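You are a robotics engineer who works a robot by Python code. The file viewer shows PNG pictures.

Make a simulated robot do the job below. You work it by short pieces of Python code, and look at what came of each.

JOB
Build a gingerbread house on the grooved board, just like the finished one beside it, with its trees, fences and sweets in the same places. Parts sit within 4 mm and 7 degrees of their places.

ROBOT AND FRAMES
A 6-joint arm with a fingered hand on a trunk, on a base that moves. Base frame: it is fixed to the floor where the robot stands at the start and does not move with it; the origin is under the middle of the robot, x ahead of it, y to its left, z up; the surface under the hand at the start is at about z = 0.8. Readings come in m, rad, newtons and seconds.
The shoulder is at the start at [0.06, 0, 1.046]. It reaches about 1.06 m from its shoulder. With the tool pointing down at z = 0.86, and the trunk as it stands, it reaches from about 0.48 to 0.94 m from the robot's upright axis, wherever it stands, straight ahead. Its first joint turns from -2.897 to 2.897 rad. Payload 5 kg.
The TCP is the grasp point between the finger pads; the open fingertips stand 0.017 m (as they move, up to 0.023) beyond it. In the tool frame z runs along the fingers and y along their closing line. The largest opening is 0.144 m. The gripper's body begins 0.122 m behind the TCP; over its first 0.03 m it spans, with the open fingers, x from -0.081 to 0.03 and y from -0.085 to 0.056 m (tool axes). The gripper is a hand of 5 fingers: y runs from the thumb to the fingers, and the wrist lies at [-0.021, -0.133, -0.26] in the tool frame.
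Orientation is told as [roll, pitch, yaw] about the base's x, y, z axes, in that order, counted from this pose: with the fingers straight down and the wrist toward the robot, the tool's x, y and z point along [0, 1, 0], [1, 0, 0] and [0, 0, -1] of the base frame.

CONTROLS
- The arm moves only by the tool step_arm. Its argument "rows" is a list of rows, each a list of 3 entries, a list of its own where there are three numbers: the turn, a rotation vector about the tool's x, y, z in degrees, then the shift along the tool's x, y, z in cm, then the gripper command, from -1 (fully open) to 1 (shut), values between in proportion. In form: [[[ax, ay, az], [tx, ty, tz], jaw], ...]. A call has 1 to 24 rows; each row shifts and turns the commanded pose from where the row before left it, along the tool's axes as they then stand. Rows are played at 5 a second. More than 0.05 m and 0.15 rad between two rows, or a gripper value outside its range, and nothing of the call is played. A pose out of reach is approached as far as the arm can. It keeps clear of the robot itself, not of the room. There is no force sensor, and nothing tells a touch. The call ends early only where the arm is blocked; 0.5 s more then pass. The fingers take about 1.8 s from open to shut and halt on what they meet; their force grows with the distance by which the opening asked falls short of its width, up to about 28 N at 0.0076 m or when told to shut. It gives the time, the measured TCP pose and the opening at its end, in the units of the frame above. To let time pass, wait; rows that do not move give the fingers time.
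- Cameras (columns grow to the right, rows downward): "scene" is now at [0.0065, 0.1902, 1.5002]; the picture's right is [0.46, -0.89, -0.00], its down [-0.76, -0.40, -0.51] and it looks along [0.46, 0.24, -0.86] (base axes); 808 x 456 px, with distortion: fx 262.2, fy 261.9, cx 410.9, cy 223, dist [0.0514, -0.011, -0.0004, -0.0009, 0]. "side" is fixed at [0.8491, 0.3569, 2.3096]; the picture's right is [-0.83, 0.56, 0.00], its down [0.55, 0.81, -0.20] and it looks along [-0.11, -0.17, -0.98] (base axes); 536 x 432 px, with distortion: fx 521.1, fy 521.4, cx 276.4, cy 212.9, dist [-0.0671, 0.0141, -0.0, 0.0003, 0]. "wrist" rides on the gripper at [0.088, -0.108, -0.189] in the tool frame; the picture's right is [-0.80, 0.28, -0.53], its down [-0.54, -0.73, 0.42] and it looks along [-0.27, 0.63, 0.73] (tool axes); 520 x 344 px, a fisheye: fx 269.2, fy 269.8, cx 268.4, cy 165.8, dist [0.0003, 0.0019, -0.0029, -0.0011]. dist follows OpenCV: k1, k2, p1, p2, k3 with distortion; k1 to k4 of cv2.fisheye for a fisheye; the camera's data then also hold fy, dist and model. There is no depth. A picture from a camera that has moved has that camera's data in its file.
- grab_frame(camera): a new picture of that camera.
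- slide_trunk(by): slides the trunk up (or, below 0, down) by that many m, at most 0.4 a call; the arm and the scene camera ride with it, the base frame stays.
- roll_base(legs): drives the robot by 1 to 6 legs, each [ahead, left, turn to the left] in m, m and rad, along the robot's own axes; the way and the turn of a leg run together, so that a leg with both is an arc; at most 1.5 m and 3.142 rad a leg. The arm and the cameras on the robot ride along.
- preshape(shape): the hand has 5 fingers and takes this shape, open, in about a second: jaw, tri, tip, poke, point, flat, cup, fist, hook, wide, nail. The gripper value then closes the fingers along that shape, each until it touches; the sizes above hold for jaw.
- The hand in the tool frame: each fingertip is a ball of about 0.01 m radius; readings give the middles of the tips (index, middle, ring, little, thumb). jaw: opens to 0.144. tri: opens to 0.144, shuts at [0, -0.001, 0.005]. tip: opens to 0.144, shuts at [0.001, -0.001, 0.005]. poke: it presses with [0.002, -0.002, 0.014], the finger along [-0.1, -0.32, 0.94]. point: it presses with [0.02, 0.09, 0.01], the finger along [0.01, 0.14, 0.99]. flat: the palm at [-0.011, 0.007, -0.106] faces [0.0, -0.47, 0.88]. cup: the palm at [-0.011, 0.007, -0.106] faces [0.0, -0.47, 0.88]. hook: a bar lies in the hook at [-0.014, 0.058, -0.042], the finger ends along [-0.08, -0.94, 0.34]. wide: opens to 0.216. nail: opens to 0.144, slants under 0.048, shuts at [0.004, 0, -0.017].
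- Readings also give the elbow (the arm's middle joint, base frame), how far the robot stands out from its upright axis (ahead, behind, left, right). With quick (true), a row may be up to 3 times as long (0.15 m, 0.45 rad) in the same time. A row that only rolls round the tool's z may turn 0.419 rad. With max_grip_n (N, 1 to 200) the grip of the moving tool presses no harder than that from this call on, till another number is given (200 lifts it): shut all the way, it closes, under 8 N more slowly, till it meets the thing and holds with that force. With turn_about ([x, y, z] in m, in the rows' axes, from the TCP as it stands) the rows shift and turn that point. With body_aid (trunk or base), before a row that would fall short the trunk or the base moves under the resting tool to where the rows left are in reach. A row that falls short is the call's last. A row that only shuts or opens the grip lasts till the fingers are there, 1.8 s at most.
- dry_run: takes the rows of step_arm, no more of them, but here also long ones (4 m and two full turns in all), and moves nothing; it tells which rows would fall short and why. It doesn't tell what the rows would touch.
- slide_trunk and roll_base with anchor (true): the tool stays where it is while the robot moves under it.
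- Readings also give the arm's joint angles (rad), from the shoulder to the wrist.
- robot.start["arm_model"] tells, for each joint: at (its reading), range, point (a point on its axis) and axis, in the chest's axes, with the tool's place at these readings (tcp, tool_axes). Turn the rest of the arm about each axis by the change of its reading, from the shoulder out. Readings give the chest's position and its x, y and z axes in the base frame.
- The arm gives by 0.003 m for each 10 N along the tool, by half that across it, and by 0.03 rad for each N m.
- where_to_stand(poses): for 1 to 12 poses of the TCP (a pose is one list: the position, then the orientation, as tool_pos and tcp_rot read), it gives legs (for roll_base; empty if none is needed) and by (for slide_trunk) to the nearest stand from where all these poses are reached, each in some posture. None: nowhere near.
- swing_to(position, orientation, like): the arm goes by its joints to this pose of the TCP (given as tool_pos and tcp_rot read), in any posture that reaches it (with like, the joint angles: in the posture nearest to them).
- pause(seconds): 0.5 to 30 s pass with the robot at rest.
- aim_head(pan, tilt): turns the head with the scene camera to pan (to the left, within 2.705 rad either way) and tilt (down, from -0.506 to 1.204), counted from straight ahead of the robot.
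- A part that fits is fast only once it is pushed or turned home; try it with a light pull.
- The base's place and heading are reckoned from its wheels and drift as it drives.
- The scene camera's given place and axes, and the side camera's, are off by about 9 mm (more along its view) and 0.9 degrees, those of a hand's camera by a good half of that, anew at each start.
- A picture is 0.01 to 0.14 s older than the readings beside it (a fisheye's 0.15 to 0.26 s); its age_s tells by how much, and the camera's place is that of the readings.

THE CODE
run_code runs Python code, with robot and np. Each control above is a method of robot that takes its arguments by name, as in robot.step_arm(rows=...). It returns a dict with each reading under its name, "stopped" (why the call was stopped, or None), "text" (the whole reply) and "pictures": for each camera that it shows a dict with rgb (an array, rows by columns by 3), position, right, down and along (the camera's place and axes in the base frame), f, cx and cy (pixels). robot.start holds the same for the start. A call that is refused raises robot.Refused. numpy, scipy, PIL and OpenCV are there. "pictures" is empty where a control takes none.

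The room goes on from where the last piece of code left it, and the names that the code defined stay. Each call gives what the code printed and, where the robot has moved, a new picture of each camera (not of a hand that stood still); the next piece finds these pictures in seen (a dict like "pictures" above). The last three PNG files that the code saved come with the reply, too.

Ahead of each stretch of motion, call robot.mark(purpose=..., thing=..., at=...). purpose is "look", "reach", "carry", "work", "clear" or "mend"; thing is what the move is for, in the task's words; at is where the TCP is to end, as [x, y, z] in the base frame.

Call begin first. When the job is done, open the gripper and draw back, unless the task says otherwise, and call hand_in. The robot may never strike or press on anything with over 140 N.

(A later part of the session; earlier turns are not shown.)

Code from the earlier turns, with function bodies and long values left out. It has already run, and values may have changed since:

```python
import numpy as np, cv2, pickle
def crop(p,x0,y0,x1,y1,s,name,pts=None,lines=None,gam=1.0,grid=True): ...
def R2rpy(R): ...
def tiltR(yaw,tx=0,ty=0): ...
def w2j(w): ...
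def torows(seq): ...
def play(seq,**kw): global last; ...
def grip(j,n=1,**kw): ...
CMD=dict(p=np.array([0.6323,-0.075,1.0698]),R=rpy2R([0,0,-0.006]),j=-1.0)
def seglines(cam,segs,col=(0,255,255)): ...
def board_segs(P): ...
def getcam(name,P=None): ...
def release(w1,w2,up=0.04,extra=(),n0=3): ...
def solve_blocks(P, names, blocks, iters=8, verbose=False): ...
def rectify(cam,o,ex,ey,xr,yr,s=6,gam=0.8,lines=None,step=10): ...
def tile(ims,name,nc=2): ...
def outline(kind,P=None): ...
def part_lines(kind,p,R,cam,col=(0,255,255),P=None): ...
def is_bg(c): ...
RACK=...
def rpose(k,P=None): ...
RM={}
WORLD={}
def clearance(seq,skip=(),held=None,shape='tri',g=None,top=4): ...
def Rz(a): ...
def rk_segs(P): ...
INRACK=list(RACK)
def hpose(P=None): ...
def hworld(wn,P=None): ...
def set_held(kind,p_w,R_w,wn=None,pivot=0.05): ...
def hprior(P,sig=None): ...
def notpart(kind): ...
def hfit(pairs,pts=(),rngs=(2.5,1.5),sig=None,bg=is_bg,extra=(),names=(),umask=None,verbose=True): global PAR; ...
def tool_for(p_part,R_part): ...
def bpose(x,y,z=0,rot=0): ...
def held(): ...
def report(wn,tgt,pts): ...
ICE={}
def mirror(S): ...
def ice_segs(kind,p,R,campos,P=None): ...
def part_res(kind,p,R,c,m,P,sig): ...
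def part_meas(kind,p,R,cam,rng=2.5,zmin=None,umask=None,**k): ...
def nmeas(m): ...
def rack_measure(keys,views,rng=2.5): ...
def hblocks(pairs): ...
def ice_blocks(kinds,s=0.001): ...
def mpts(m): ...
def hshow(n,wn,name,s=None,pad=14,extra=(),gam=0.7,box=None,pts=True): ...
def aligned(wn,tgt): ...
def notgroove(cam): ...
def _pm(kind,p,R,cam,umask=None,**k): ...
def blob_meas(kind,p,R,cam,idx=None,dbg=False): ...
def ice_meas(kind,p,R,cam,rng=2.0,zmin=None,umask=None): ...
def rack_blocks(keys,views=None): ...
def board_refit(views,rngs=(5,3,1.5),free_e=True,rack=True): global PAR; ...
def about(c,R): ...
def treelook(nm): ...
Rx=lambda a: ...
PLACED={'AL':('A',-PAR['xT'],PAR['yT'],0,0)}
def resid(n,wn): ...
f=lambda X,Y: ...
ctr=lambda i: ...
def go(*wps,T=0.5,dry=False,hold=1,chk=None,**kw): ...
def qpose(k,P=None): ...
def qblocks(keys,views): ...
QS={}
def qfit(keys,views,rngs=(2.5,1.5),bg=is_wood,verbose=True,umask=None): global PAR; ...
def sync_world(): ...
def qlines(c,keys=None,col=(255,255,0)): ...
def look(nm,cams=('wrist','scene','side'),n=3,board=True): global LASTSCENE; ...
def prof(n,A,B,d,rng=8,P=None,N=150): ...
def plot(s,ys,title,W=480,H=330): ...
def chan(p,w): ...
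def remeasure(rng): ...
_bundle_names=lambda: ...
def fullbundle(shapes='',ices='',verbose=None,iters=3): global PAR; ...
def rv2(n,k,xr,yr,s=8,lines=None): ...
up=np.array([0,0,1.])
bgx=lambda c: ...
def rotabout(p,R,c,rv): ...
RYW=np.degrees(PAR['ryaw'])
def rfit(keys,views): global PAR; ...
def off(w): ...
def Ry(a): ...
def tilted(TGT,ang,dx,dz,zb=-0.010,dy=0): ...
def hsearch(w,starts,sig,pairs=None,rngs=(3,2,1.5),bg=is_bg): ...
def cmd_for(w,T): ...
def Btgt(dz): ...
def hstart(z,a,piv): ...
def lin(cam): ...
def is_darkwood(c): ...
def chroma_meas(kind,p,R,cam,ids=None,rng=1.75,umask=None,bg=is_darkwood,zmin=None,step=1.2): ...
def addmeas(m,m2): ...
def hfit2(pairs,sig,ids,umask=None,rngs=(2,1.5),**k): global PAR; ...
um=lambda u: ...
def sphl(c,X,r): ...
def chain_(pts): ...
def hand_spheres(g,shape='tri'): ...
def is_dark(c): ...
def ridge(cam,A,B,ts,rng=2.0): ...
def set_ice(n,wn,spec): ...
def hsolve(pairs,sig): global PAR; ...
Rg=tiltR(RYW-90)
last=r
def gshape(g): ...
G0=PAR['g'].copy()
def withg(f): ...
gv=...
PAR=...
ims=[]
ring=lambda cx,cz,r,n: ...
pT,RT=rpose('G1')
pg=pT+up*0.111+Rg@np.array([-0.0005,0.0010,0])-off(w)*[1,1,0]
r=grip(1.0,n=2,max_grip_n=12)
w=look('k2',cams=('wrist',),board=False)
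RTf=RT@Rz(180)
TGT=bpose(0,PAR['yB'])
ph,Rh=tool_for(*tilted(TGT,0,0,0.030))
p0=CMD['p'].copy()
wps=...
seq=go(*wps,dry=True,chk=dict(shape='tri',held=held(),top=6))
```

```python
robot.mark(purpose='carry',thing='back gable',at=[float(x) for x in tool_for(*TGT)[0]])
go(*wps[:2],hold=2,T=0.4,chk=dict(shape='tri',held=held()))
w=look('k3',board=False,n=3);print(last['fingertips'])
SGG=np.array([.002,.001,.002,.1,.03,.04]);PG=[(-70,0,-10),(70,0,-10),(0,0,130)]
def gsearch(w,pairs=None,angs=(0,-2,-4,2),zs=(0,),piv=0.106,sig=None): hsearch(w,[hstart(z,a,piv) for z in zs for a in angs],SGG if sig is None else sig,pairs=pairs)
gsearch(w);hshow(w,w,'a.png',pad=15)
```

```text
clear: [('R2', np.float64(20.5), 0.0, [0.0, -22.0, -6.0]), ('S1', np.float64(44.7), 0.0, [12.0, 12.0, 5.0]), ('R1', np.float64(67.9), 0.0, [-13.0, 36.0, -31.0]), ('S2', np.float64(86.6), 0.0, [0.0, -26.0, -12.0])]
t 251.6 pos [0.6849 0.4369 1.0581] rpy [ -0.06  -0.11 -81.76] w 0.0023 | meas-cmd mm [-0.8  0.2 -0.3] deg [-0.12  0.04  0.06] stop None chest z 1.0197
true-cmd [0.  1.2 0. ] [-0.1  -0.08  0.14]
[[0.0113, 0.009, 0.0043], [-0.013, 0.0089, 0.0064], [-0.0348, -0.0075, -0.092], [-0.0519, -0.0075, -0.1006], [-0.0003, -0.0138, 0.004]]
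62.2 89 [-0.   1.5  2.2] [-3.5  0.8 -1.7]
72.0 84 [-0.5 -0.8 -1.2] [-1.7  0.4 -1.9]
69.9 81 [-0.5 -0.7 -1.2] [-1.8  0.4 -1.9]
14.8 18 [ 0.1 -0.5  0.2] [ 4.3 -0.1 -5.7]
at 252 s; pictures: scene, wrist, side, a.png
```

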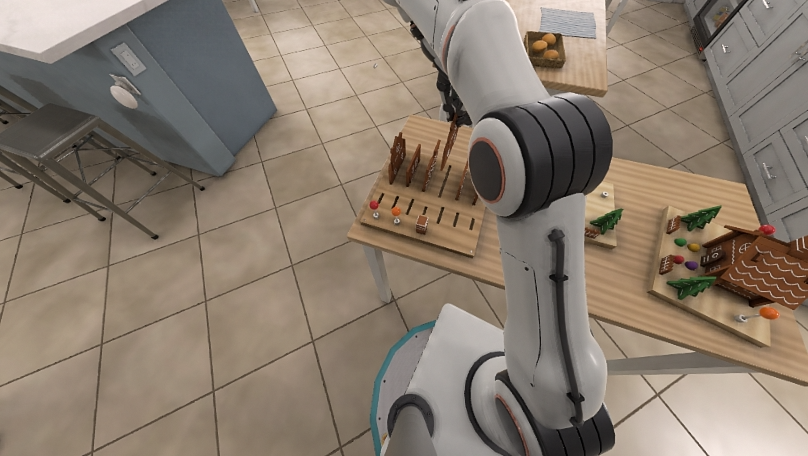

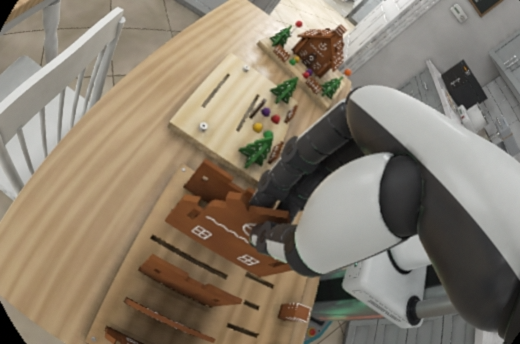

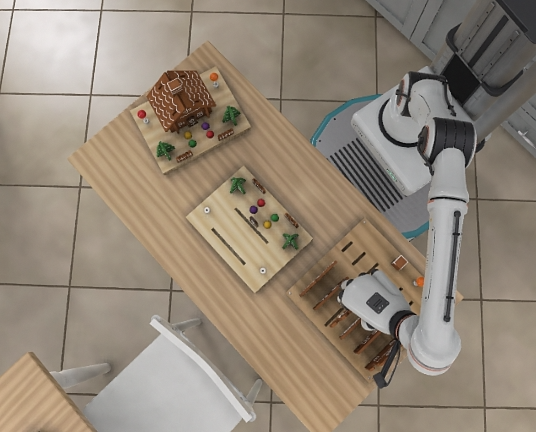

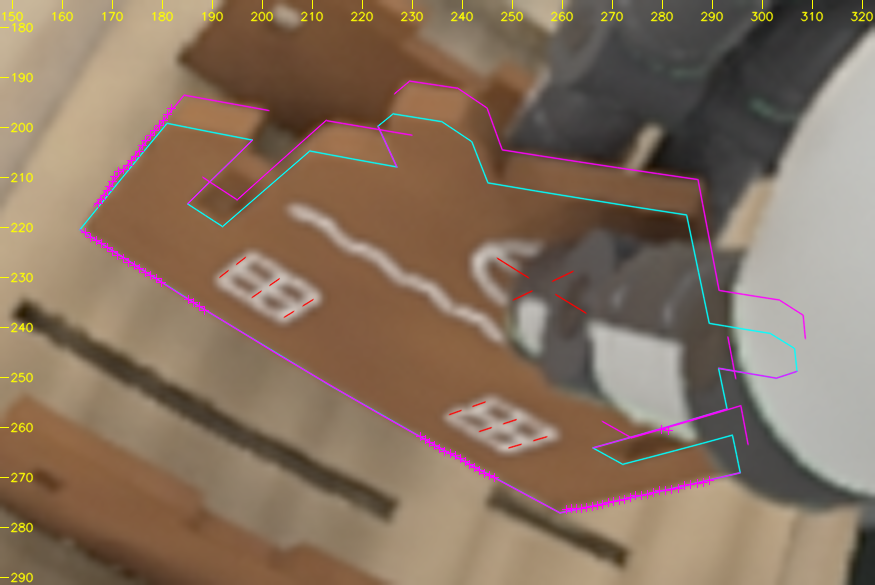

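```python
TGT=bpose(0,PAR['yB']);ph,Rh=tool_for(*tilted(TGT,1.3,-0.001,0.019));print(np.degrees(R2rpy(Rh)))
p1=CMD['p'].copy()
wps=[dict(p=p1+[0.045,-0.15,0],R=tiltR(-55),v=0.16),dict(p=ph+up*0.085+[-0.025,0.05,0],R=tiltR(-5),w=0.55),dict(p=ph+up*0.04,R=Rh,v=0.14),dict(p=ph,v=0.09)]
go(*wps,hold=2,chk=dict(shape='tri',held=held(),min=0.012))
w=look('k4',n=5);prs=[(w,w),('k4_scene',w)];print(last['fingertips'])
hfit([(w,w)],sig=SGG,rngs=(2.5,1.5));TGT=bpose(0,PAR['yB']);report(w,TGT,PG)
hfit(prs+[('k4_side',w)],sig=SGG,rngs=(1.5,));resid(w,w);report(w,TGT,PG)
c=getcam(w);hshow(w,w,'a.png',pad=15,extra=seglines(c,board_segs(PAR),(0,255,0)))
hshow('k4_scene',w,'b.png',pad=10,extra=seglines(getcam('k4_scene'),board_segs(PAR),(0,255,0)),pts=True)
```

```text
[ 0.8273 -2.115   9.9656]
clear: [('R1', np.float64(13.5), 4.0, 'part'), ('BL', np.float64(22.3), 8.0, 'part'), ('AL', np.float64(38.6), 8.5, 'part'), ('R2', np.float64(41.0), 0.0, 'part')]
t 256.9 pos [0.8518 0.1076 0.9508] rpy [ 0.86 -2.06 10.03] w 0.0028 | meas-cmd mm [-0.7  1.1 -0.1] deg [0.02 0.06 0.06] stop None chest z 1.0197
board [761.9  94.2] 7.89 sd [array([0.17]), array([0.17]), array([0.96])] {'k4_wrist': (375, np.float64(0.08)), 'k4_scene': (126, np.float64(0.13)), 'k4_side': (163, np.float64(0.09))}
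true-cmd [0.6 0.9 0.3] [-0.12 -0.02 -0.02]
[[0.0131, 0.0098, 0.0053], [-0.0121, 0.0089, 0.0056], [-0.0365, -0.0064, -0.0928], [-0.0519, -0.0075, -0.1006], [-0.0003, -0.0138, 0.004]]
h [-0.3 -0.6 -0.2] [-4.1  1.4 -1.4] sd [0.2 0.2 0.8] [0.3 0.2 0.2] {'k4_wrist': (130, np.float64(0.12))}
offsets [[-3.1, -4.5, 23.0], [-3.2, -3.4, 17.9], [2.0, 2.0, 20.2]] rot [-2.4  2.1  0.5]
h [-0.1 -0.3 -0.8] [-4.3  1.5 -1.5] sd [0.2 0.2 0.5] [0.2 0.1 0.1] {'k4_wrist': (131, np.float64(0.13)), 'k4_scene': (99, np.float64(0.17)), 'k4_side': (25, np.float64(0.24))}
{0: (28, 0.03), 2: (5, -0.83), 11: (2, 0.12), 13: (2, -0.44), 14: (4, 0.32), 15: (4, 0.16), 16: (7, -0.07), 17: (2, 0.55), 19: (9, 0.0), 20: (20, 0.13), 21: (4, 0.16), 22: (10, 0.19), 23: (12, 0.01), 24: (22, -0.12)}
offsets [[-3.3, -4.5, 22.6], [-3.4, -3.5, 17.0], [2.2, 2.3, 19.6]] rot [-2.6  2.3  0.5]
at 257 s; pictures: scene, wrist, side, a.png, b.png
```

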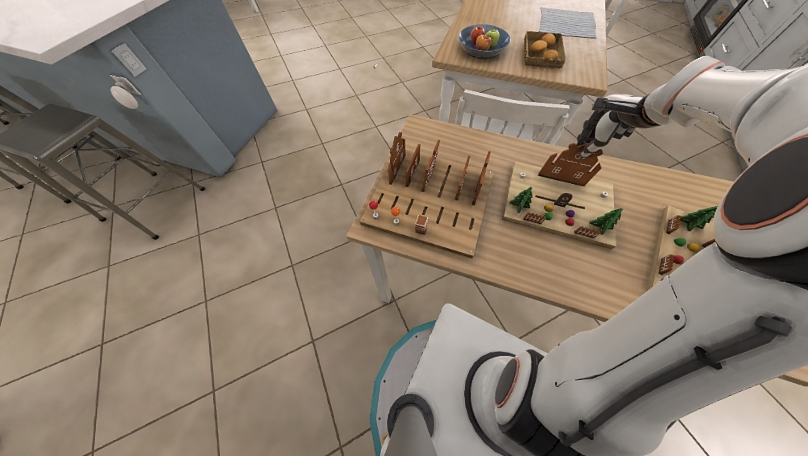

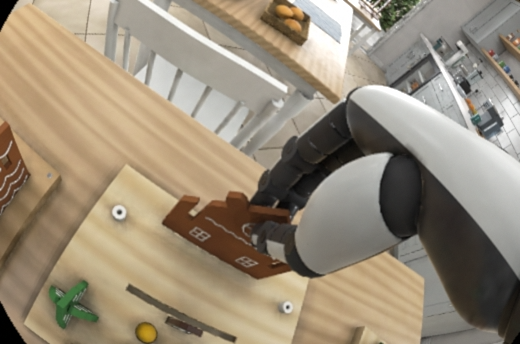

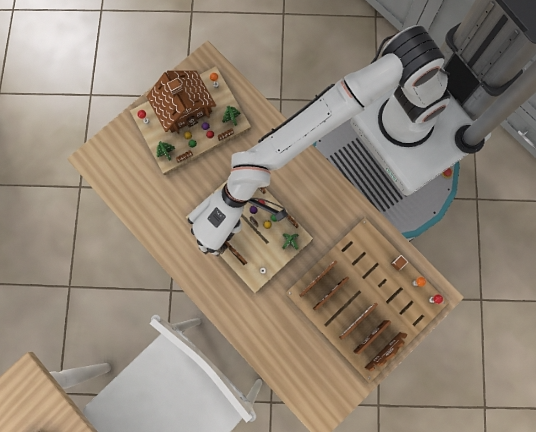

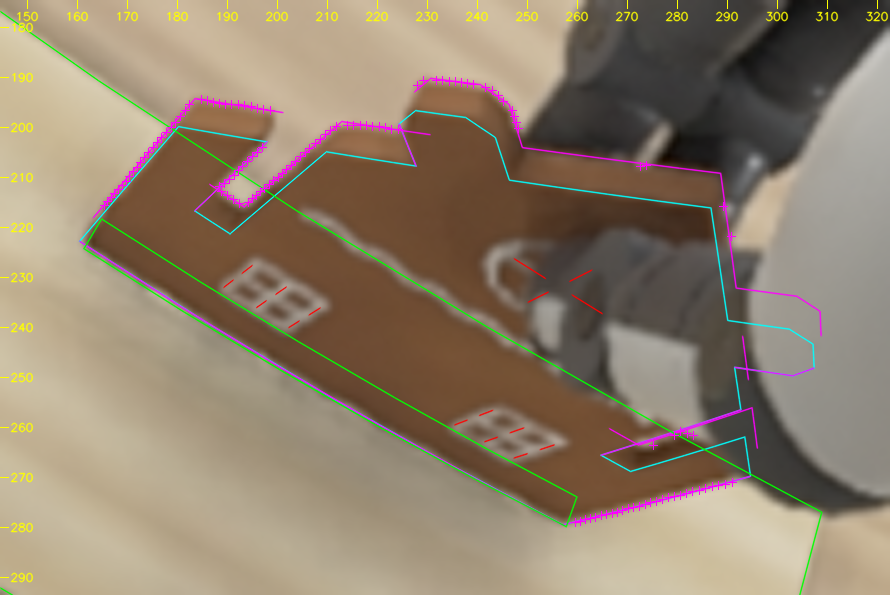

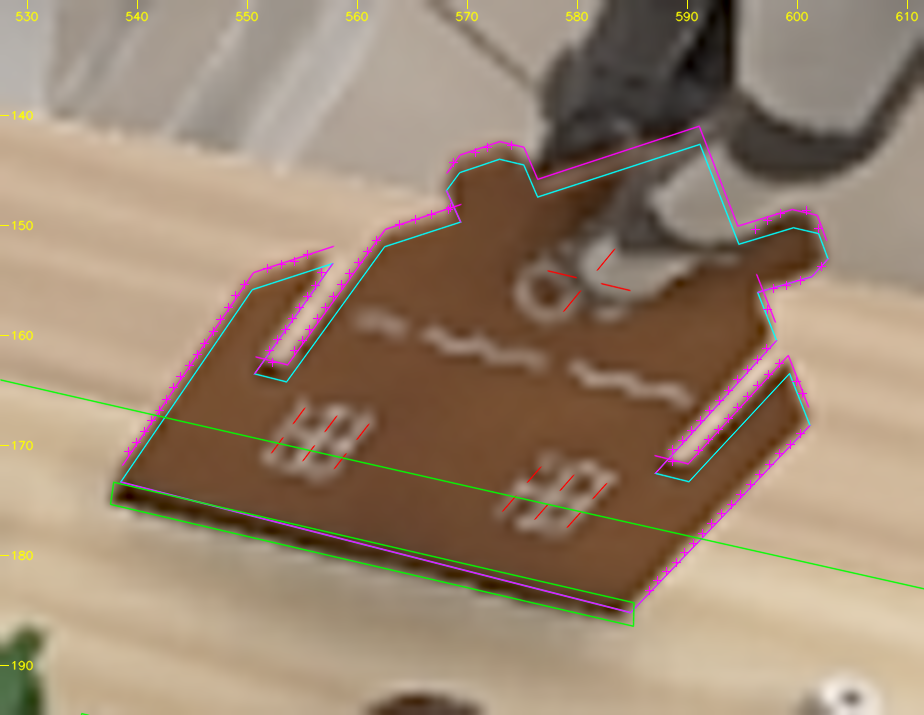

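```python
pa,Ra=aligned(w,tilted(TGT,1.3,-0.0008,0.0138));print((pa-CMD['p'])*1000,np.degrees(R2rpy(Ra)))
go(dict(p=pa,R=Ra,t=0.6),hold=2,T=0.2)
w=look('k5',n=5);prs=[(w,w),('k5_scene',w),('k5_side',w)];print(last['fingertips'])
SGG2=np.array([.002,.001,.001,.1,.04,.05])
hfit([(w,w)],sig=SGG2,rngs=(2.5,1.5));TGT=bpose(0,PAR['yB']);report(w,TGT,PG)
hfit2(prs,SGG2,[25],rngs=(1.5,));resid(w,w);report(w,TGT,PG)
c=getcam(w);hshow(w,w,'a.png',pad=15,extra=seglines(c,board_segs(PAR),(0,255,0)))
```

```text
[-1.3866 -0.7248 -5.8295] [-0.2342 -4.6612  9.5325]
t 258.2 pos [0.8508 0.1074 0.9446] rpy [-0.06 -4.76  9.51] w 0.0021 | meas-cmd mm [-0.3  1.6 -0.5] deg [ 0.19 -0.06 -0.01] stop None chest z 1.0198
board [762.   94.1] 7.9 sd [array([0.17]), array([0.17]), array([0.96])] {'k5_wrist': (379, np.float64(0.08)), 'k5_scene': (126, np.float64(0.14)), 'k5_side': (166, np.float64(0.08))}
true-cmd [0.3 1.4 0.7] [ 0.07  0.02 -0.05]
[[0.0131, 0.0098, 0.0053], [-0.0121, 0.0089, 0.0056], [-0.0365, -0.0064, -0.0928], [-0.0519, -0.0075, -0.1006], [-0.0003, -0.0138, 0.004]]
h [-0.3 -0.7 -0.1] [-3.5  1.1 -2. ] sd [0.2 0.2 0.7] [0.2 0.2 0.1] {'k5_wrist': (132, np.float64(0.14))}
offsets [[-1.1, 1.7, 16.1], [-1.1, 0.4, 13.5], [1.5, -1.0, 14.8]] rot [ 0.8  1.  -0.5]
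h [ 0.2 -0.1 -1.5] [-4.2  1.6 -2.1] sd [0.1 0.2 0.4] [0.1 0.1 0.1] {'k5_wrist': 150, 'k5_scene': 93, 'k5_side': 13}
{0: (27, -0.29), 2: (6, -0.69), 11: (3, -0.14), 13: (4, -0.15), 14: (4, 0.07), 15: (4, 0.03), 16: (7, -0.14), 17: (2, 1.04), 19: (9, 0.07), 20: (19, 0.31), 21: (4, 0.51), 22: (10, 0.09), 23: (11, 0.2), 24: (24, -0.19), 25: (15, 0.62)}
offsets [[-1.7, 1.0, 15.4], [-1.7, -0.6, 11.5], [2.2, 0.0, 13.4]] rot [ 0.1  1.6 -0.7]
at 258 s; pictures: scene, wrist, side, a.png
```

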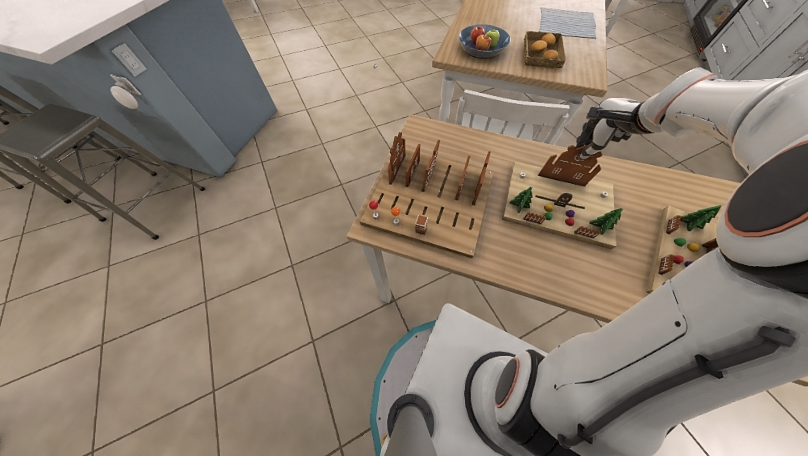

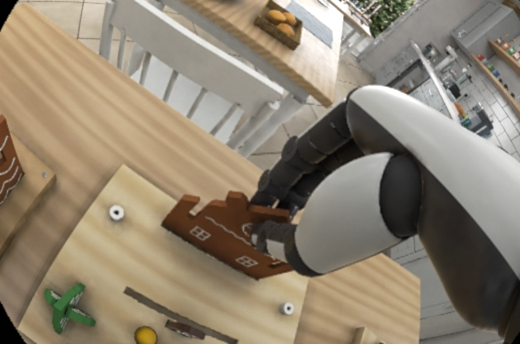

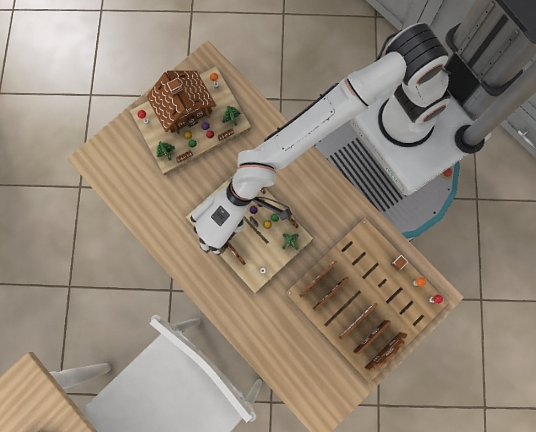

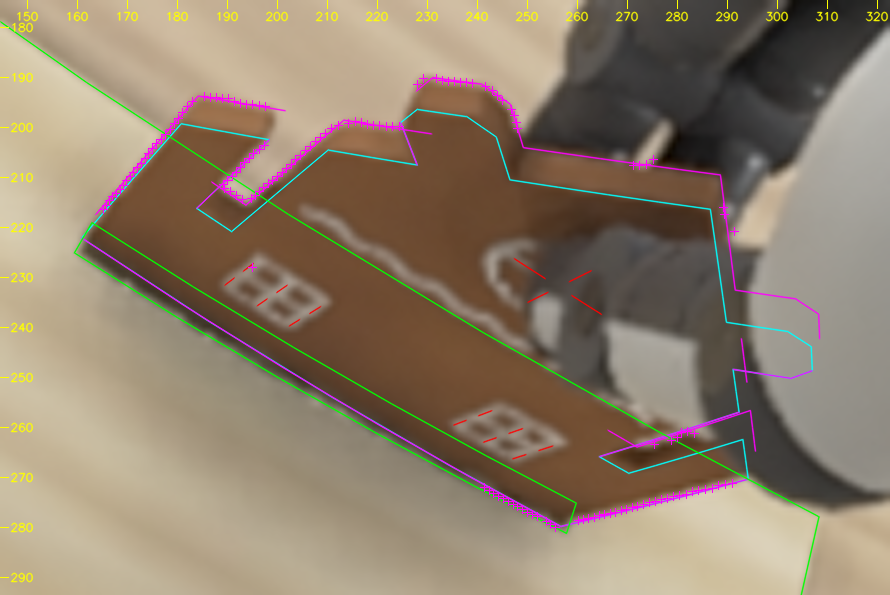

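```python
a1=aligned(w,tilted(TGT,1.6,-0.0006,0.0095,dy=-0.0001));a2=aligned(w,tilted(TGT,1.6,0.0005,0.0085,dy=-0.0001));a3=aligned(w,tilted(TGT,1.0,0.0003,0.005,dy=-0.0001))
for a in (a1,a2,a3): print(((a[0]-CMD['p'])*1000).round(1))
go(dict(p=a1[0],R=a1[1],t=0.45),dict(p=a2[0],R=a2[1],t=0.3),dict(p=a3[0],R=a3[1],t=0.45),hold=2,T=0.1)
w=look('k6',n=4);prs=[(w,w),('k6_scene',w),('k6_side',w)];print(last['fingertips'])
hfit([(w,w)],sig=SGG2,rngs=(2.5,1.5));TGT=bpose(0,PAR['yB']);report(w,TGT,PG)
hfit(prs,sig=SGG2,rngs=(1.5,));report(w,TGT,PG)
c=getcam(w);hshow(w,w,'a.png',pad=15,extra=seglines(c,board_segs(PAR),(0,255,0)))
```

```text
[-0.  -1.1 -4. ]
[ 0.1 -2.2 -5. ]
[-0.1 -0.7 -8.5]
t 260.1 pos [0.8511 0.1059 0.9378] rpy [-0.52 -4.58 10.66] w 0.0027 | meas-cmd mm [0.  0.9 1.2] deg [0.32 0.06 0.45] stop None chest z 1.0197
board [762.1  94.1] 7.93 sd [array([0.17]), array([0.2]), array([0.97])] {'k6_wrist': (382, np.float64(0.09)), 'k6_scene': (130, np.float64(0.14)), 'k6_side': (166, np.float64(0.09))}
true-cmd [0.5 1.  0.6] [0.22 0.08 0.37]
[[0.0128, 0.0106, 0.0052], [-0.0121, 0.0089, 0.0056], [-0.0365, -0.0064, -0.0928], [-0.0519, -0.0075, -0.1006], [-0.0003, -0.0138, 0.004]]
h [-0.7 -0.5  0.1] [-3.8  1.4 -2. ] sd [0.2 0.2 0.7] [0.2 0.2 0.1] {'k6_wrist': (128, np.float64(0.14))}
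offsets [[-0.2, -0.5, 7.7], [-0.2, 0.8, 5.3], [2.2, -0.8, 6.5]] rot [0.4 1.  0.5]
h [-0.8 -0.7  0.3] [-3.7  1.4 -1.9] sd [0.2 0.2 0.4] [0.2 0.1 0.1] {'k6_wrist': (129, np.float64(0.16)), 'k6_scene': (88, np.float64(0.09)), 'k6_side': (15, np.float64(0.19))}
offsets [[-0.2, -0.6, 8.0], [-0.3, 0.8, 5.6], [2.1, -1.0, 6.8]] rot [0.5 1.  0.6]
at 260 s; pictures: scene, wrist, side, a.png
```

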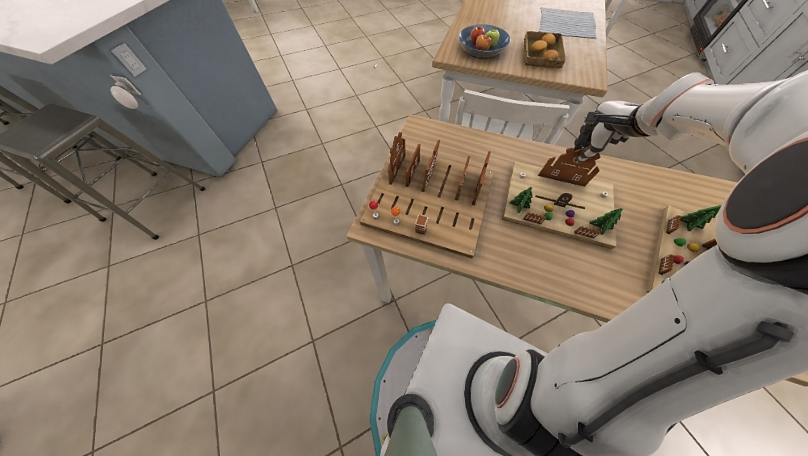

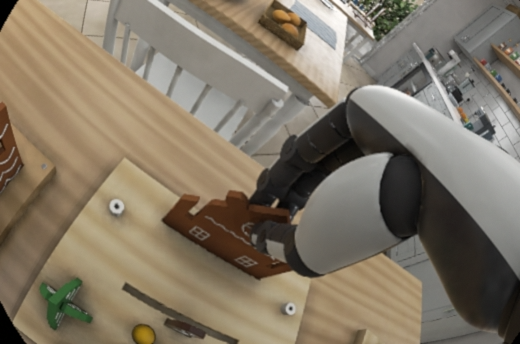

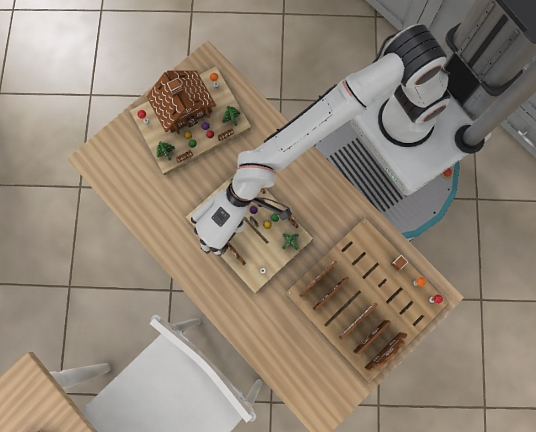

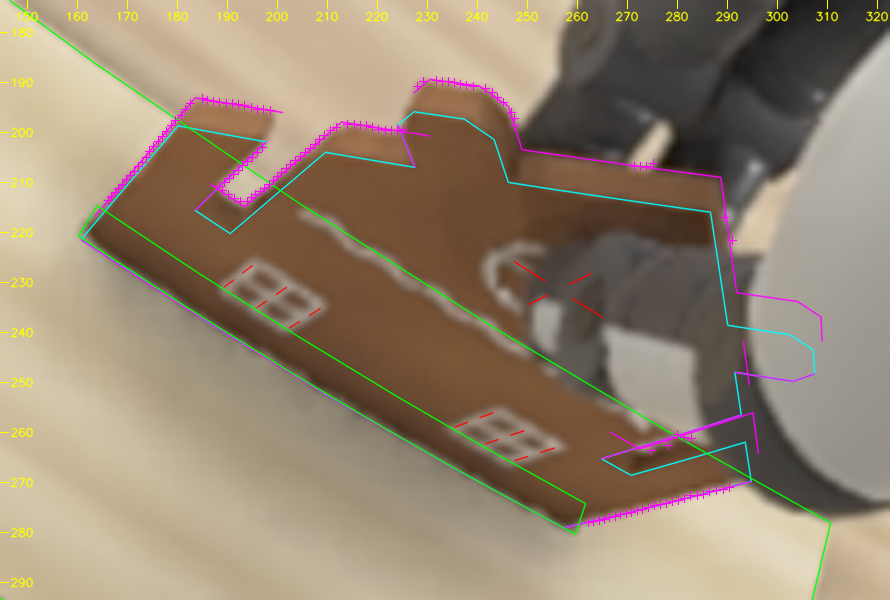

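```python
pa,Ra=aligned(w,tilted(TGT,0,0.0,-0.0003));print((pa-CMD['p'])*1000)
go(dict(p=pa,R=Ra,t=0.55),hold=1,T=0.1)
PLACED['GB']=('G',0,PAR['yB'],0,0);sync_world()
robot.mark(purpose='clear',thing='back gable',at=[float(x) for x in CMD['p']+up*0.055])
seq=release(0.004,0.021,up=0.055,n0=4);print(clearance(seq,shape='tri'))
play(seq)
w=look('k7',n=4)
QS['GB']=np.array([.001,.001,.0005,.08,.004,.015]);qfit(['GB'],[w,'k7_scene','k7_side'],bg=is_bg)
c=getcam(w);crop(c,130,150,330,310,5,'a.png',lines=qlines(c,['GB'])+seglines(c,board_segs(PAR),(0,255,0)),gam=0.7)
```

```text
[ 0.6293  1.8728 -7.1105]
t 261.2 pos [0.8524 0.1079 0.9331] rpy [-1.95 -4.41 10.2 ] w 0.0033 | meas-cmd mm [0.7 1.  3.6] deg [-0.11 -0.35  0.47] stop None chest z 1.0199
{'n': 10, 'err': np.float64(0.0), 'sv': np.float64(0.049), 'dq': np.float64(0.04), 'q': array([ 0.06,  0.21,  0.  ,  1.76,  0.14,  0.56, -0.59])}
clear: [('GB', np.float64(-2.2), 0.0, [0.0, -14.0, 5.0]), ('D', np.float64(80.5), 3.5, [0.0, -25.0, -1.0]), ('gP', np.float64(124.8), 3.5, [0.0, -22.0, 5.0]), ('gY', np.float64(125.0), 3.5, [0.0, -22.0, 5.0])]
-0.0021925606200166696
t 264.4 pos [0.8506 0.107  0.9849] rpy [-1.95 -4.41 10.14] w 0.0224 | meas-cmd mm [-1.1  0.1  0.4] deg [-0.11 -0.35  0.41] stop None chest z 1.0197
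board [762.   93.9] 7.89 sd [array([0.18]), array([0.17]), array([0.99])] {'k7_wrist': (376, np.float64(0.09)), 'k7_scene': (128, np.float64(0.13)), 'k7_side': (154, np.float64(0.09))}
true-cmd [-0.1  0.2 -0.8] [-0.01 -0.3   0.38]
GB [-0.3  0.2  0.8] [-0.2  0.1 -0. ] sd [0.2 0.3 0.3] [0.2 0.1 0.1] {'k7_wrist': 131, 'k7_scene': 98, 'k7_side': 11}
at 264 s; pictures: scene, wrist, side, a.png
```

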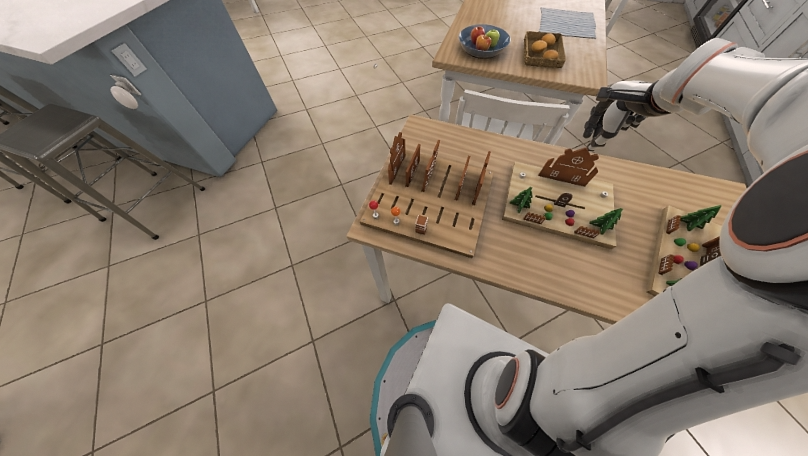

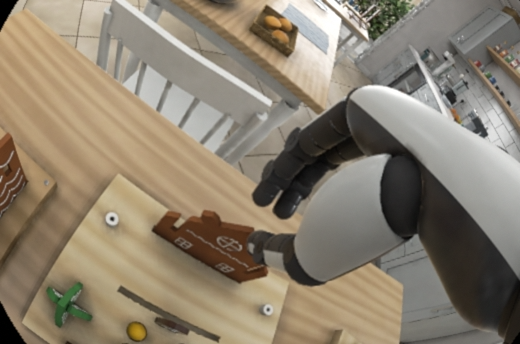

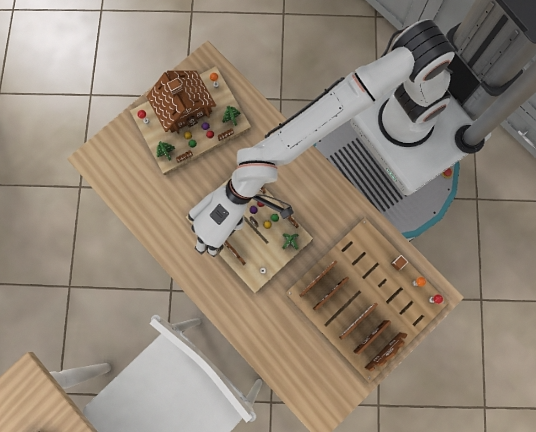

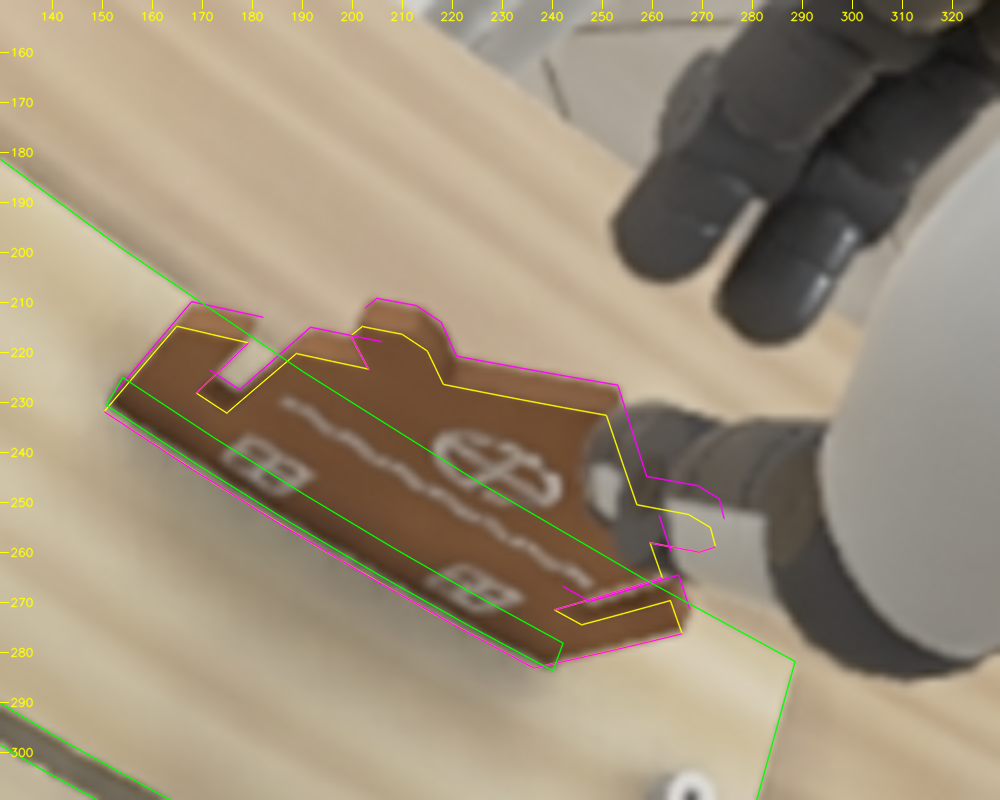

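```python
QS['GB']=np.array([.001,.001,.005,.08,.02,.015]);qfit(['GB'],[w,'k7_scene','k7_side'],bg=is_bg)
qfit(['GB'],[w],bg=is_bg);qfit(['GB'],['k7_scene'],bg=is_bg);qfit(['GB'],[w,'k7_scene','k7_side'],bg=is_bg)
p,R=qpose('GB');p0_,R0_=bpose(0,PAR['yB'])
ims=[rectify(getcam(n),p0_-R0_[:,1]*0.0035,R0_[:,0],R0_[:,2],(-80,80),(-20,140),s=4,lines=[outline('G')[0]*1000],step=10) for n in (w,'k7_scene')]
tile(ims,'a.png',2)
```

```text
GB [-0.5  0.   1.6] [-0.1  0.2  0.1] sd [0.2 0.3 0.5] [0.2 0.2 0.1] {'k7_wrist': 131, 'k7_scene': 98, 'k7_side': 11}
GB [-0.5  0.1  1.4] [-0.2  0.2  0. ] sd [0.3 0.3 0.8] [0.2 0.2 0.2] {'k7_wrist': 131}
GB [-0.2  0.2  1. ] [-0.2  0.2  0.2] sd [0.5 0.9 1.5] [1.  0.5 0.4] {'k7_scene': 97}
GB [-0.5  0.   1.6] [-0.1  0.2  0.1] sd [0.2 0.3 0.5] [0.2 0.2 0.1] {'k7_wrist': 131, 'k7_scene': 98, 'k7_side': 11}
at 264 s; pictures: a.png
```

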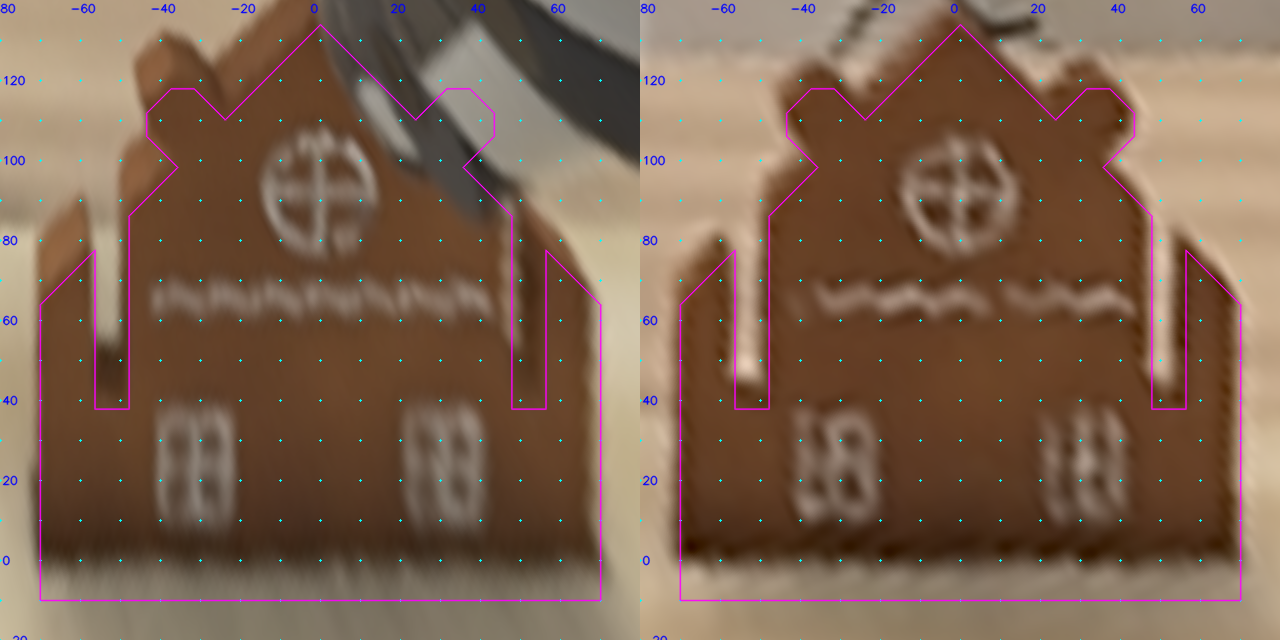

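```python
pT,RT=rpose('G2');Rg=tiltR(RYW+90);pg=pT+up*0.111
robot.mark(purpose='reach',thing='front gable',at=[float(x) for x in pg])
p0=CMD['p'].copy()
wps=[dict(p=p0+[-0.03,0.08,0.02],R=tiltR(22)),dict(p=pg+up*0.07+[0.015,-0.06,0],R=tiltR(92),j=w2j(0.02)),dict(p=pg+up*0.06,R=Rg,v=0.12),dict(p=pg+up*0.048,v=0.08)]
go(*wps,hold=2,chk=dict(shape='tri',min=0.01))
w=look('m0',board=False,n=4)
rack_measure(['G2'],[w],2);PAR=solve_blocks(PAR,['r_G2'],rack_blocks(['G2']),verbose=True)
c=getcam(w);crop(c,60,60,460,344,3,'a.png',lines=sum([part_lines(RACK[k][0],*rpose(k),c) for k in ('G2','S2','R2')],[]),gam=0.8);print(last['fingertips'])
```

```text
clear: [('G2', np.float64(15.0), 16.5, [0.0, -21.0, 5.0]), ('GB', np.float64(18.6), 0.0, [0.0, -21.0, 5.0]), ('R2', np.float64(65.0), 11.0, [0.0, -21.0, 5.0]), ('R1', np.float64(66.8), 7.0, [0.0, -21.0, 5.0])]
t 268.5 pos [0.6597 0.6017 0.978 ] rpy [ 0.17  0.23 98.38] w 0.0217 | meas-cmd mm [-1.8  2.7 -0.4] deg [-0.25  0.14  0.2 ] stop None chest z 1.0194
true-cmd [-1.6  1.6  0. ] [-0.29  0.09  0.21]
  r_G2 [-0.47  1.63 -0.42  0.48  2.54 -0.02] +- [0.12 0.13 0.18 1.48 1.83 1.08]
[[0.0128, 0.0198, 0.0049], [-0.0125, 0.02, 0.0068], [-0.0348, -0.0098, -0.0791], [-0.0517, -0.0122, -0.0871], [0.0001, -0.0214, 0.004]]
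at 268 s; pictures: scene, wrist, side, a.png
```

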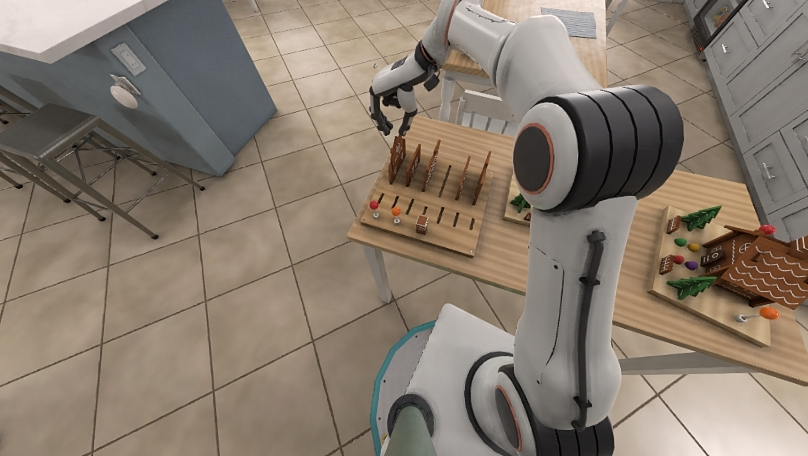

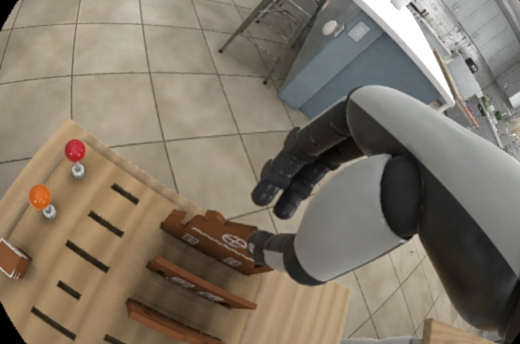

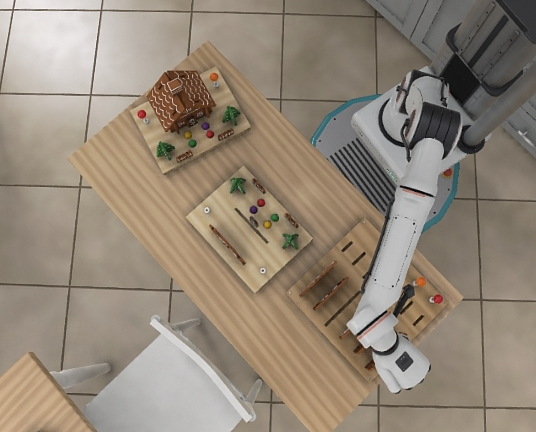

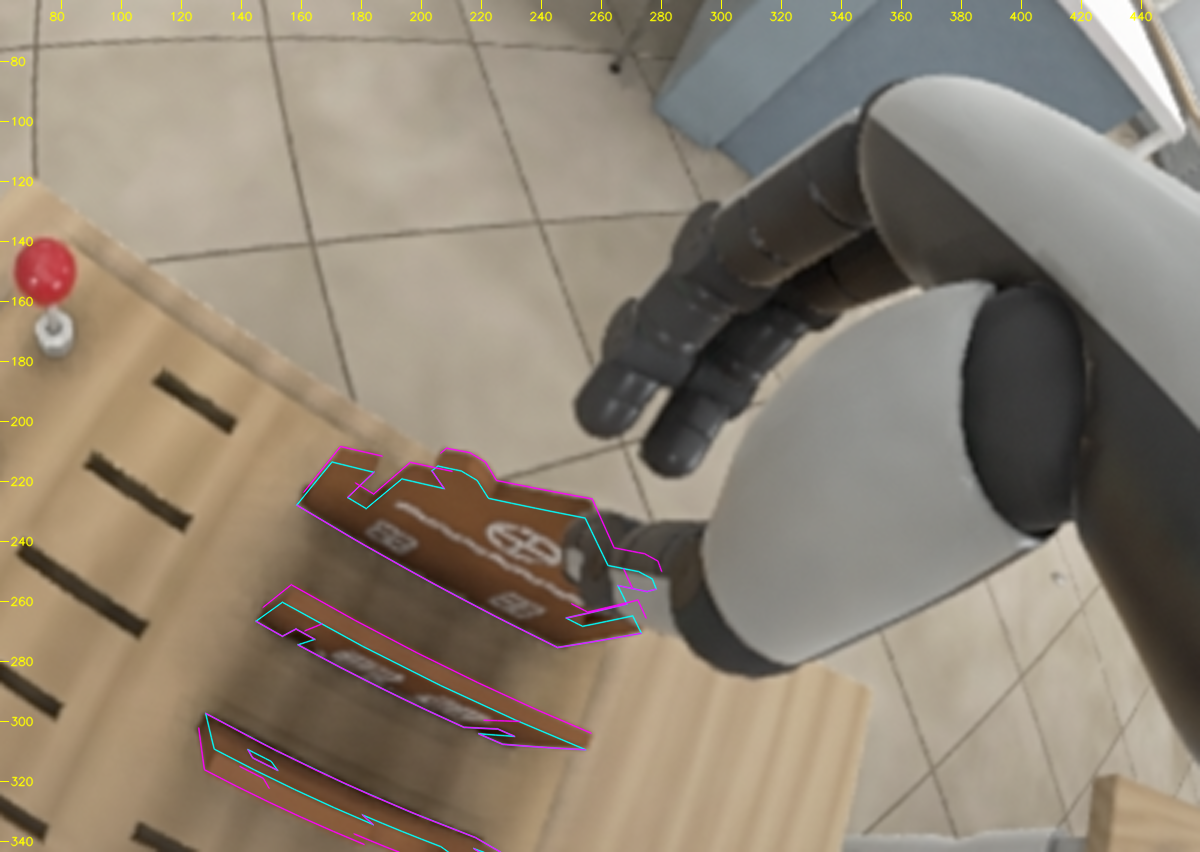

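```python
pT,RT=rpose('G2');pg=pT+up*0.111+Rg@np.array([-0.0005,0.0012,0])-off(w)*[1,1,0]
go(dict(p=pg,R=Rg,v=0.07),chk=dict(shape='tri',skip=('G2',)),hold=0)
r=grip(1.0,n=2,max_grip_n=12);print(r['fingertips'])
w=look('m1',cams=('wrist',),board=False)
set_held('G',pT,RT,wn=w,pivot=0.106);print(hpose()[0])
hfit([(w,w)],sig=np.array([.001,.001,.0003,.04,.01,.02]))
INRACK.remove('G2');del WORLD['G2']
TGT=bpose(0,0,0.0015)
robot.mark(purpose='carry',thing='front gable',at=[float(x) for x in tool_for(*TGT)[0]])
p0=CMD['p'].copy()
go(dict(p=p0+up*0.016,v=0.04),dict(p=p0+up*0.130,v=0.16),hold=2,T=0.4,chk=dict(shape='tri',held=held()))
w=look('m2',board=False,n=3);print(last['fingertips'])
gsearch(w,angs=(-1,-3,-5));hshow(w,w,'a.png',pad=15)
```

```text
clear: [('S2', np.float64(37.1), 5.5, [0.0, -21.0, 5.0]), ('R2', np.float64(69.1), 5.5, [0.0, -39.0, -26.0]), ('S1', np.float64(172.9), 5.5, [0.0, -47.0, -44.0]), ('lolR', np.float64(174.9), 5.5, [12.0, 19.0, 5.0])]
t 270.1 pos [0.66   0.6009 0.9303] rpy [ 0.23  0.23 98.38] w 0.0217 | meas-cmd mm [-3.4  2.3  0.3] deg [-0.26  0.19  0.2 ] stop None chest z 1.0195
t 271.6 pos [0.6599 0.601  0.9304] rpy [ 0.17  0.23 98.38] w 0.0024 | meas-cmd mm [-3.5  2.4  0.4] deg [-0.25  0.14  0.2 ] stop None chest z 1.0194
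[[0.0123, 0.01, 0.0053], [-0.0121, 0.0098, 0.0061], [-0.0346, -0.0098, -0.0831], [-0.0518, -0.0104, -0.0911], [0.0003, -0.0135, 0.0043]]
true-cmd [-2.   1.2  1. ] [-0.3   0.09  0.18]
[-0.0002 -0.0004  0.112 ]
h [-0.1 -0.5  0.1] [ 0.2  0.1 -0.3] sd [0.2 0.2 0.3] [0.2 0.1 0.1] {'m1_wrist': (110, np.float64(0.11))}
clear: [('S2', np.float64(42.3), 0.0, [0.0, -14.0, 5.0]), ('R2', np.float64(73.7), 0.0, [0.0, -39.0, -35.0]), ('lolR', np.float64(116.8), 4.5, 'part'), ('lolO', np.float64(132.6), 0.5, 'part')]
t 273.9 pos [0.6619 0.5996 1.0617] rpy [ 0.17  0.23 98.38] w 0.002 | meas-cmd mm [-1.5  1.   1.7] deg [-0.25  0.14  0.2 ] stop None chest z 1.0195
true-cmd [-0.9  0.7  1.6] [-0.2   0.04  0.25]
[[0.0117, 0.0107, 0.0056], [-0.0124, 0.0094, 0.0051], [-0.0364, -0.0064, -0.0934], [-0.0528, -0.0083, -0.0995], [0.0003, -0.0135, 0.0043]]
170.9 214 [ 0.6 -0.9 -8. ] [-2.  -0.5 -1.7]
171.5 214 [ 0.5 -0.9 -7.9] [-2.  -0.5 -1.7]
171.5 214 [ 0.5 -0.9 -7.9] [-2.  -0.5 -1.7]
at 274 s; pictures: scene, wrist, side, a.png
```

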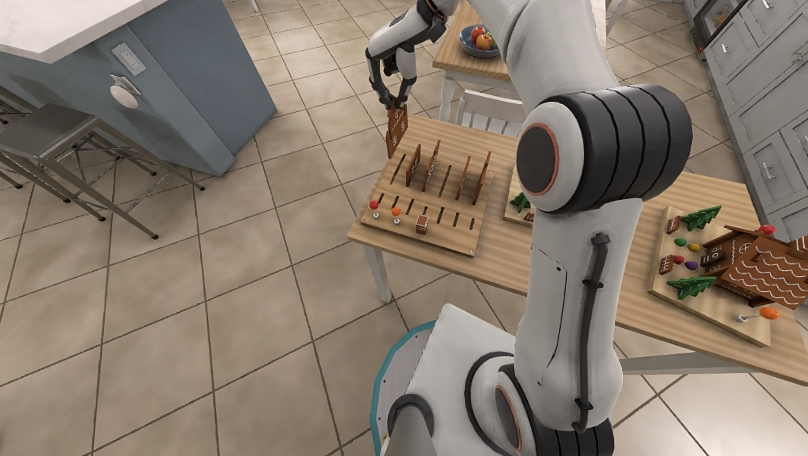

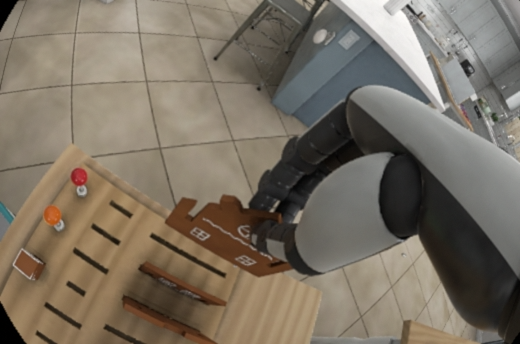

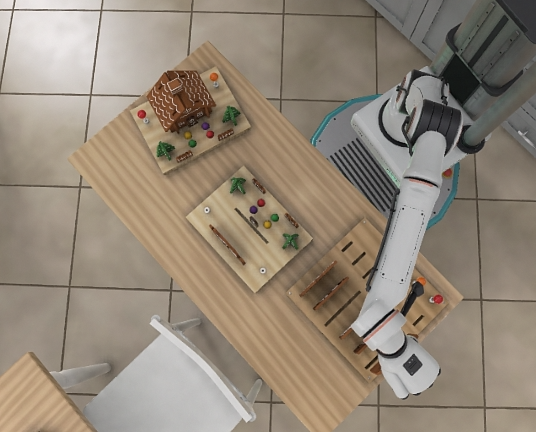

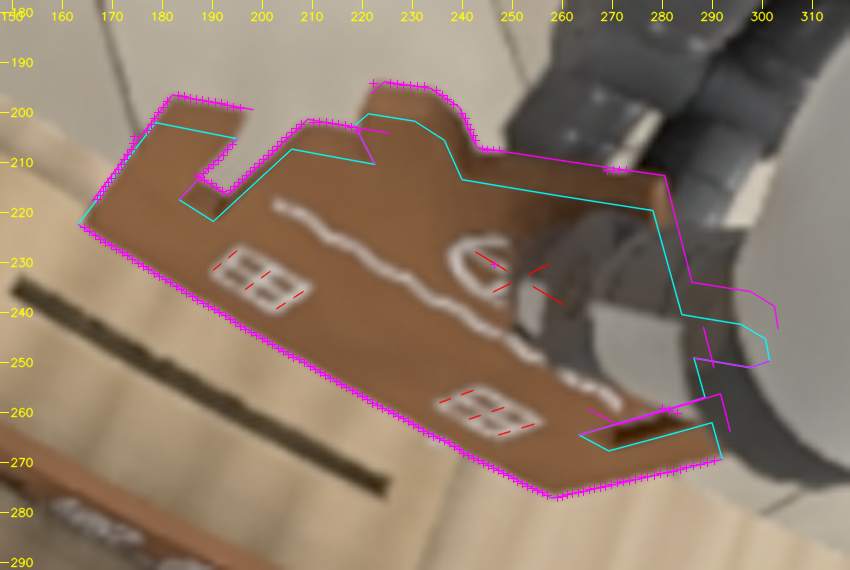

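```python
SGL=np.array([.002,.001,.01,.1,.03,.04])
hfit([(w,w)],sig=SGL,rngs=(1.5,))
r=robot.pause(seconds=1.0);last=r
w=look('m3',board=False,n=3,cams=('wrist',));hfit([(w,w)],sig=SGL,rngs=(1.5,))
hp,hR=hpose();print([ (1000*hR.T@(np.array(last['fingertips'][i])-hp)).round(1) for i in (0,1,4)])
set_held('G',*hworld(w),wn=w,pivot=0.115)
TGT=bpose(0,0,0.0015);ph,Rh=tool_for(*tilted(TGT,1.3,-0.0008,0.020,dy=0.008));print(np.degrees(R2rpy(Rh)))
p1=CMD['p'].copy()
wps=[dict(p=p1+[0.0,-0.05,0.010],R=tiltR(94),v=0.13),dict(p=[0.70,0.29,1.072],R=tiltR(60),v=0.16),dict(p=ph+up*0.085+[-0.0,0.04,0],R=tiltR(14),w=0.5,v=0.16),dict(p=ph+up*0.06,R=Rh,v=0.12),dict(p=ph,v=0.08)]
seq=go(*wps,dry=True,chk=dict(shape='tri',held=held(),top=6))
```

```text
h [ 0.6 -0.6 -8.6] [-2.1 -0.5 -1.8] sd [0.2 0.2 0.5] [0.1 0.1 0.1] {'m2_wrist': (213, np.float64(0.1))}
true-cmd [-1.   0.3  1.3] [-0.25  0.06  0.23]
h [ 0.7 -0.6 -8.6] [-2.1 -0.5 -1.8] sd [0.2 0.2 0.5] [0.1 0.1 0.1] {'m3_wrist': (211, np.float64(0.1))}
[array([-12.9,  11.4, 115.6]), array([ 11.2,  10.9, 115.8]), array([ -0.7, -12.4, 116. ])]
[ 1.7516 -1.8664  9.7995]
clear: [('D', np.float64(11.0), 23.0, 'part'), ('R1', np.float64(16.7), 11.5, 'part'), ('R2', np.float64(17.0), 5.0, 'part'), ('gP', np.float64(30.3), 27.0, 'part'), ('gY', np.float64(30.5), 26.5, 'part'), ('BL', np.float64(34.4), 16.5, 'part')]
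{'n': 27, 'err': np.float64(0.0), 'sv': np.float64(0.064), 'dq': np.float64(0.11), 'q': array([ 0.13,  0.05,  0.  ,  2.  ,  0.33,  0.57, -0.79])}
at 275 s; pictures: scene, wrist, side
```

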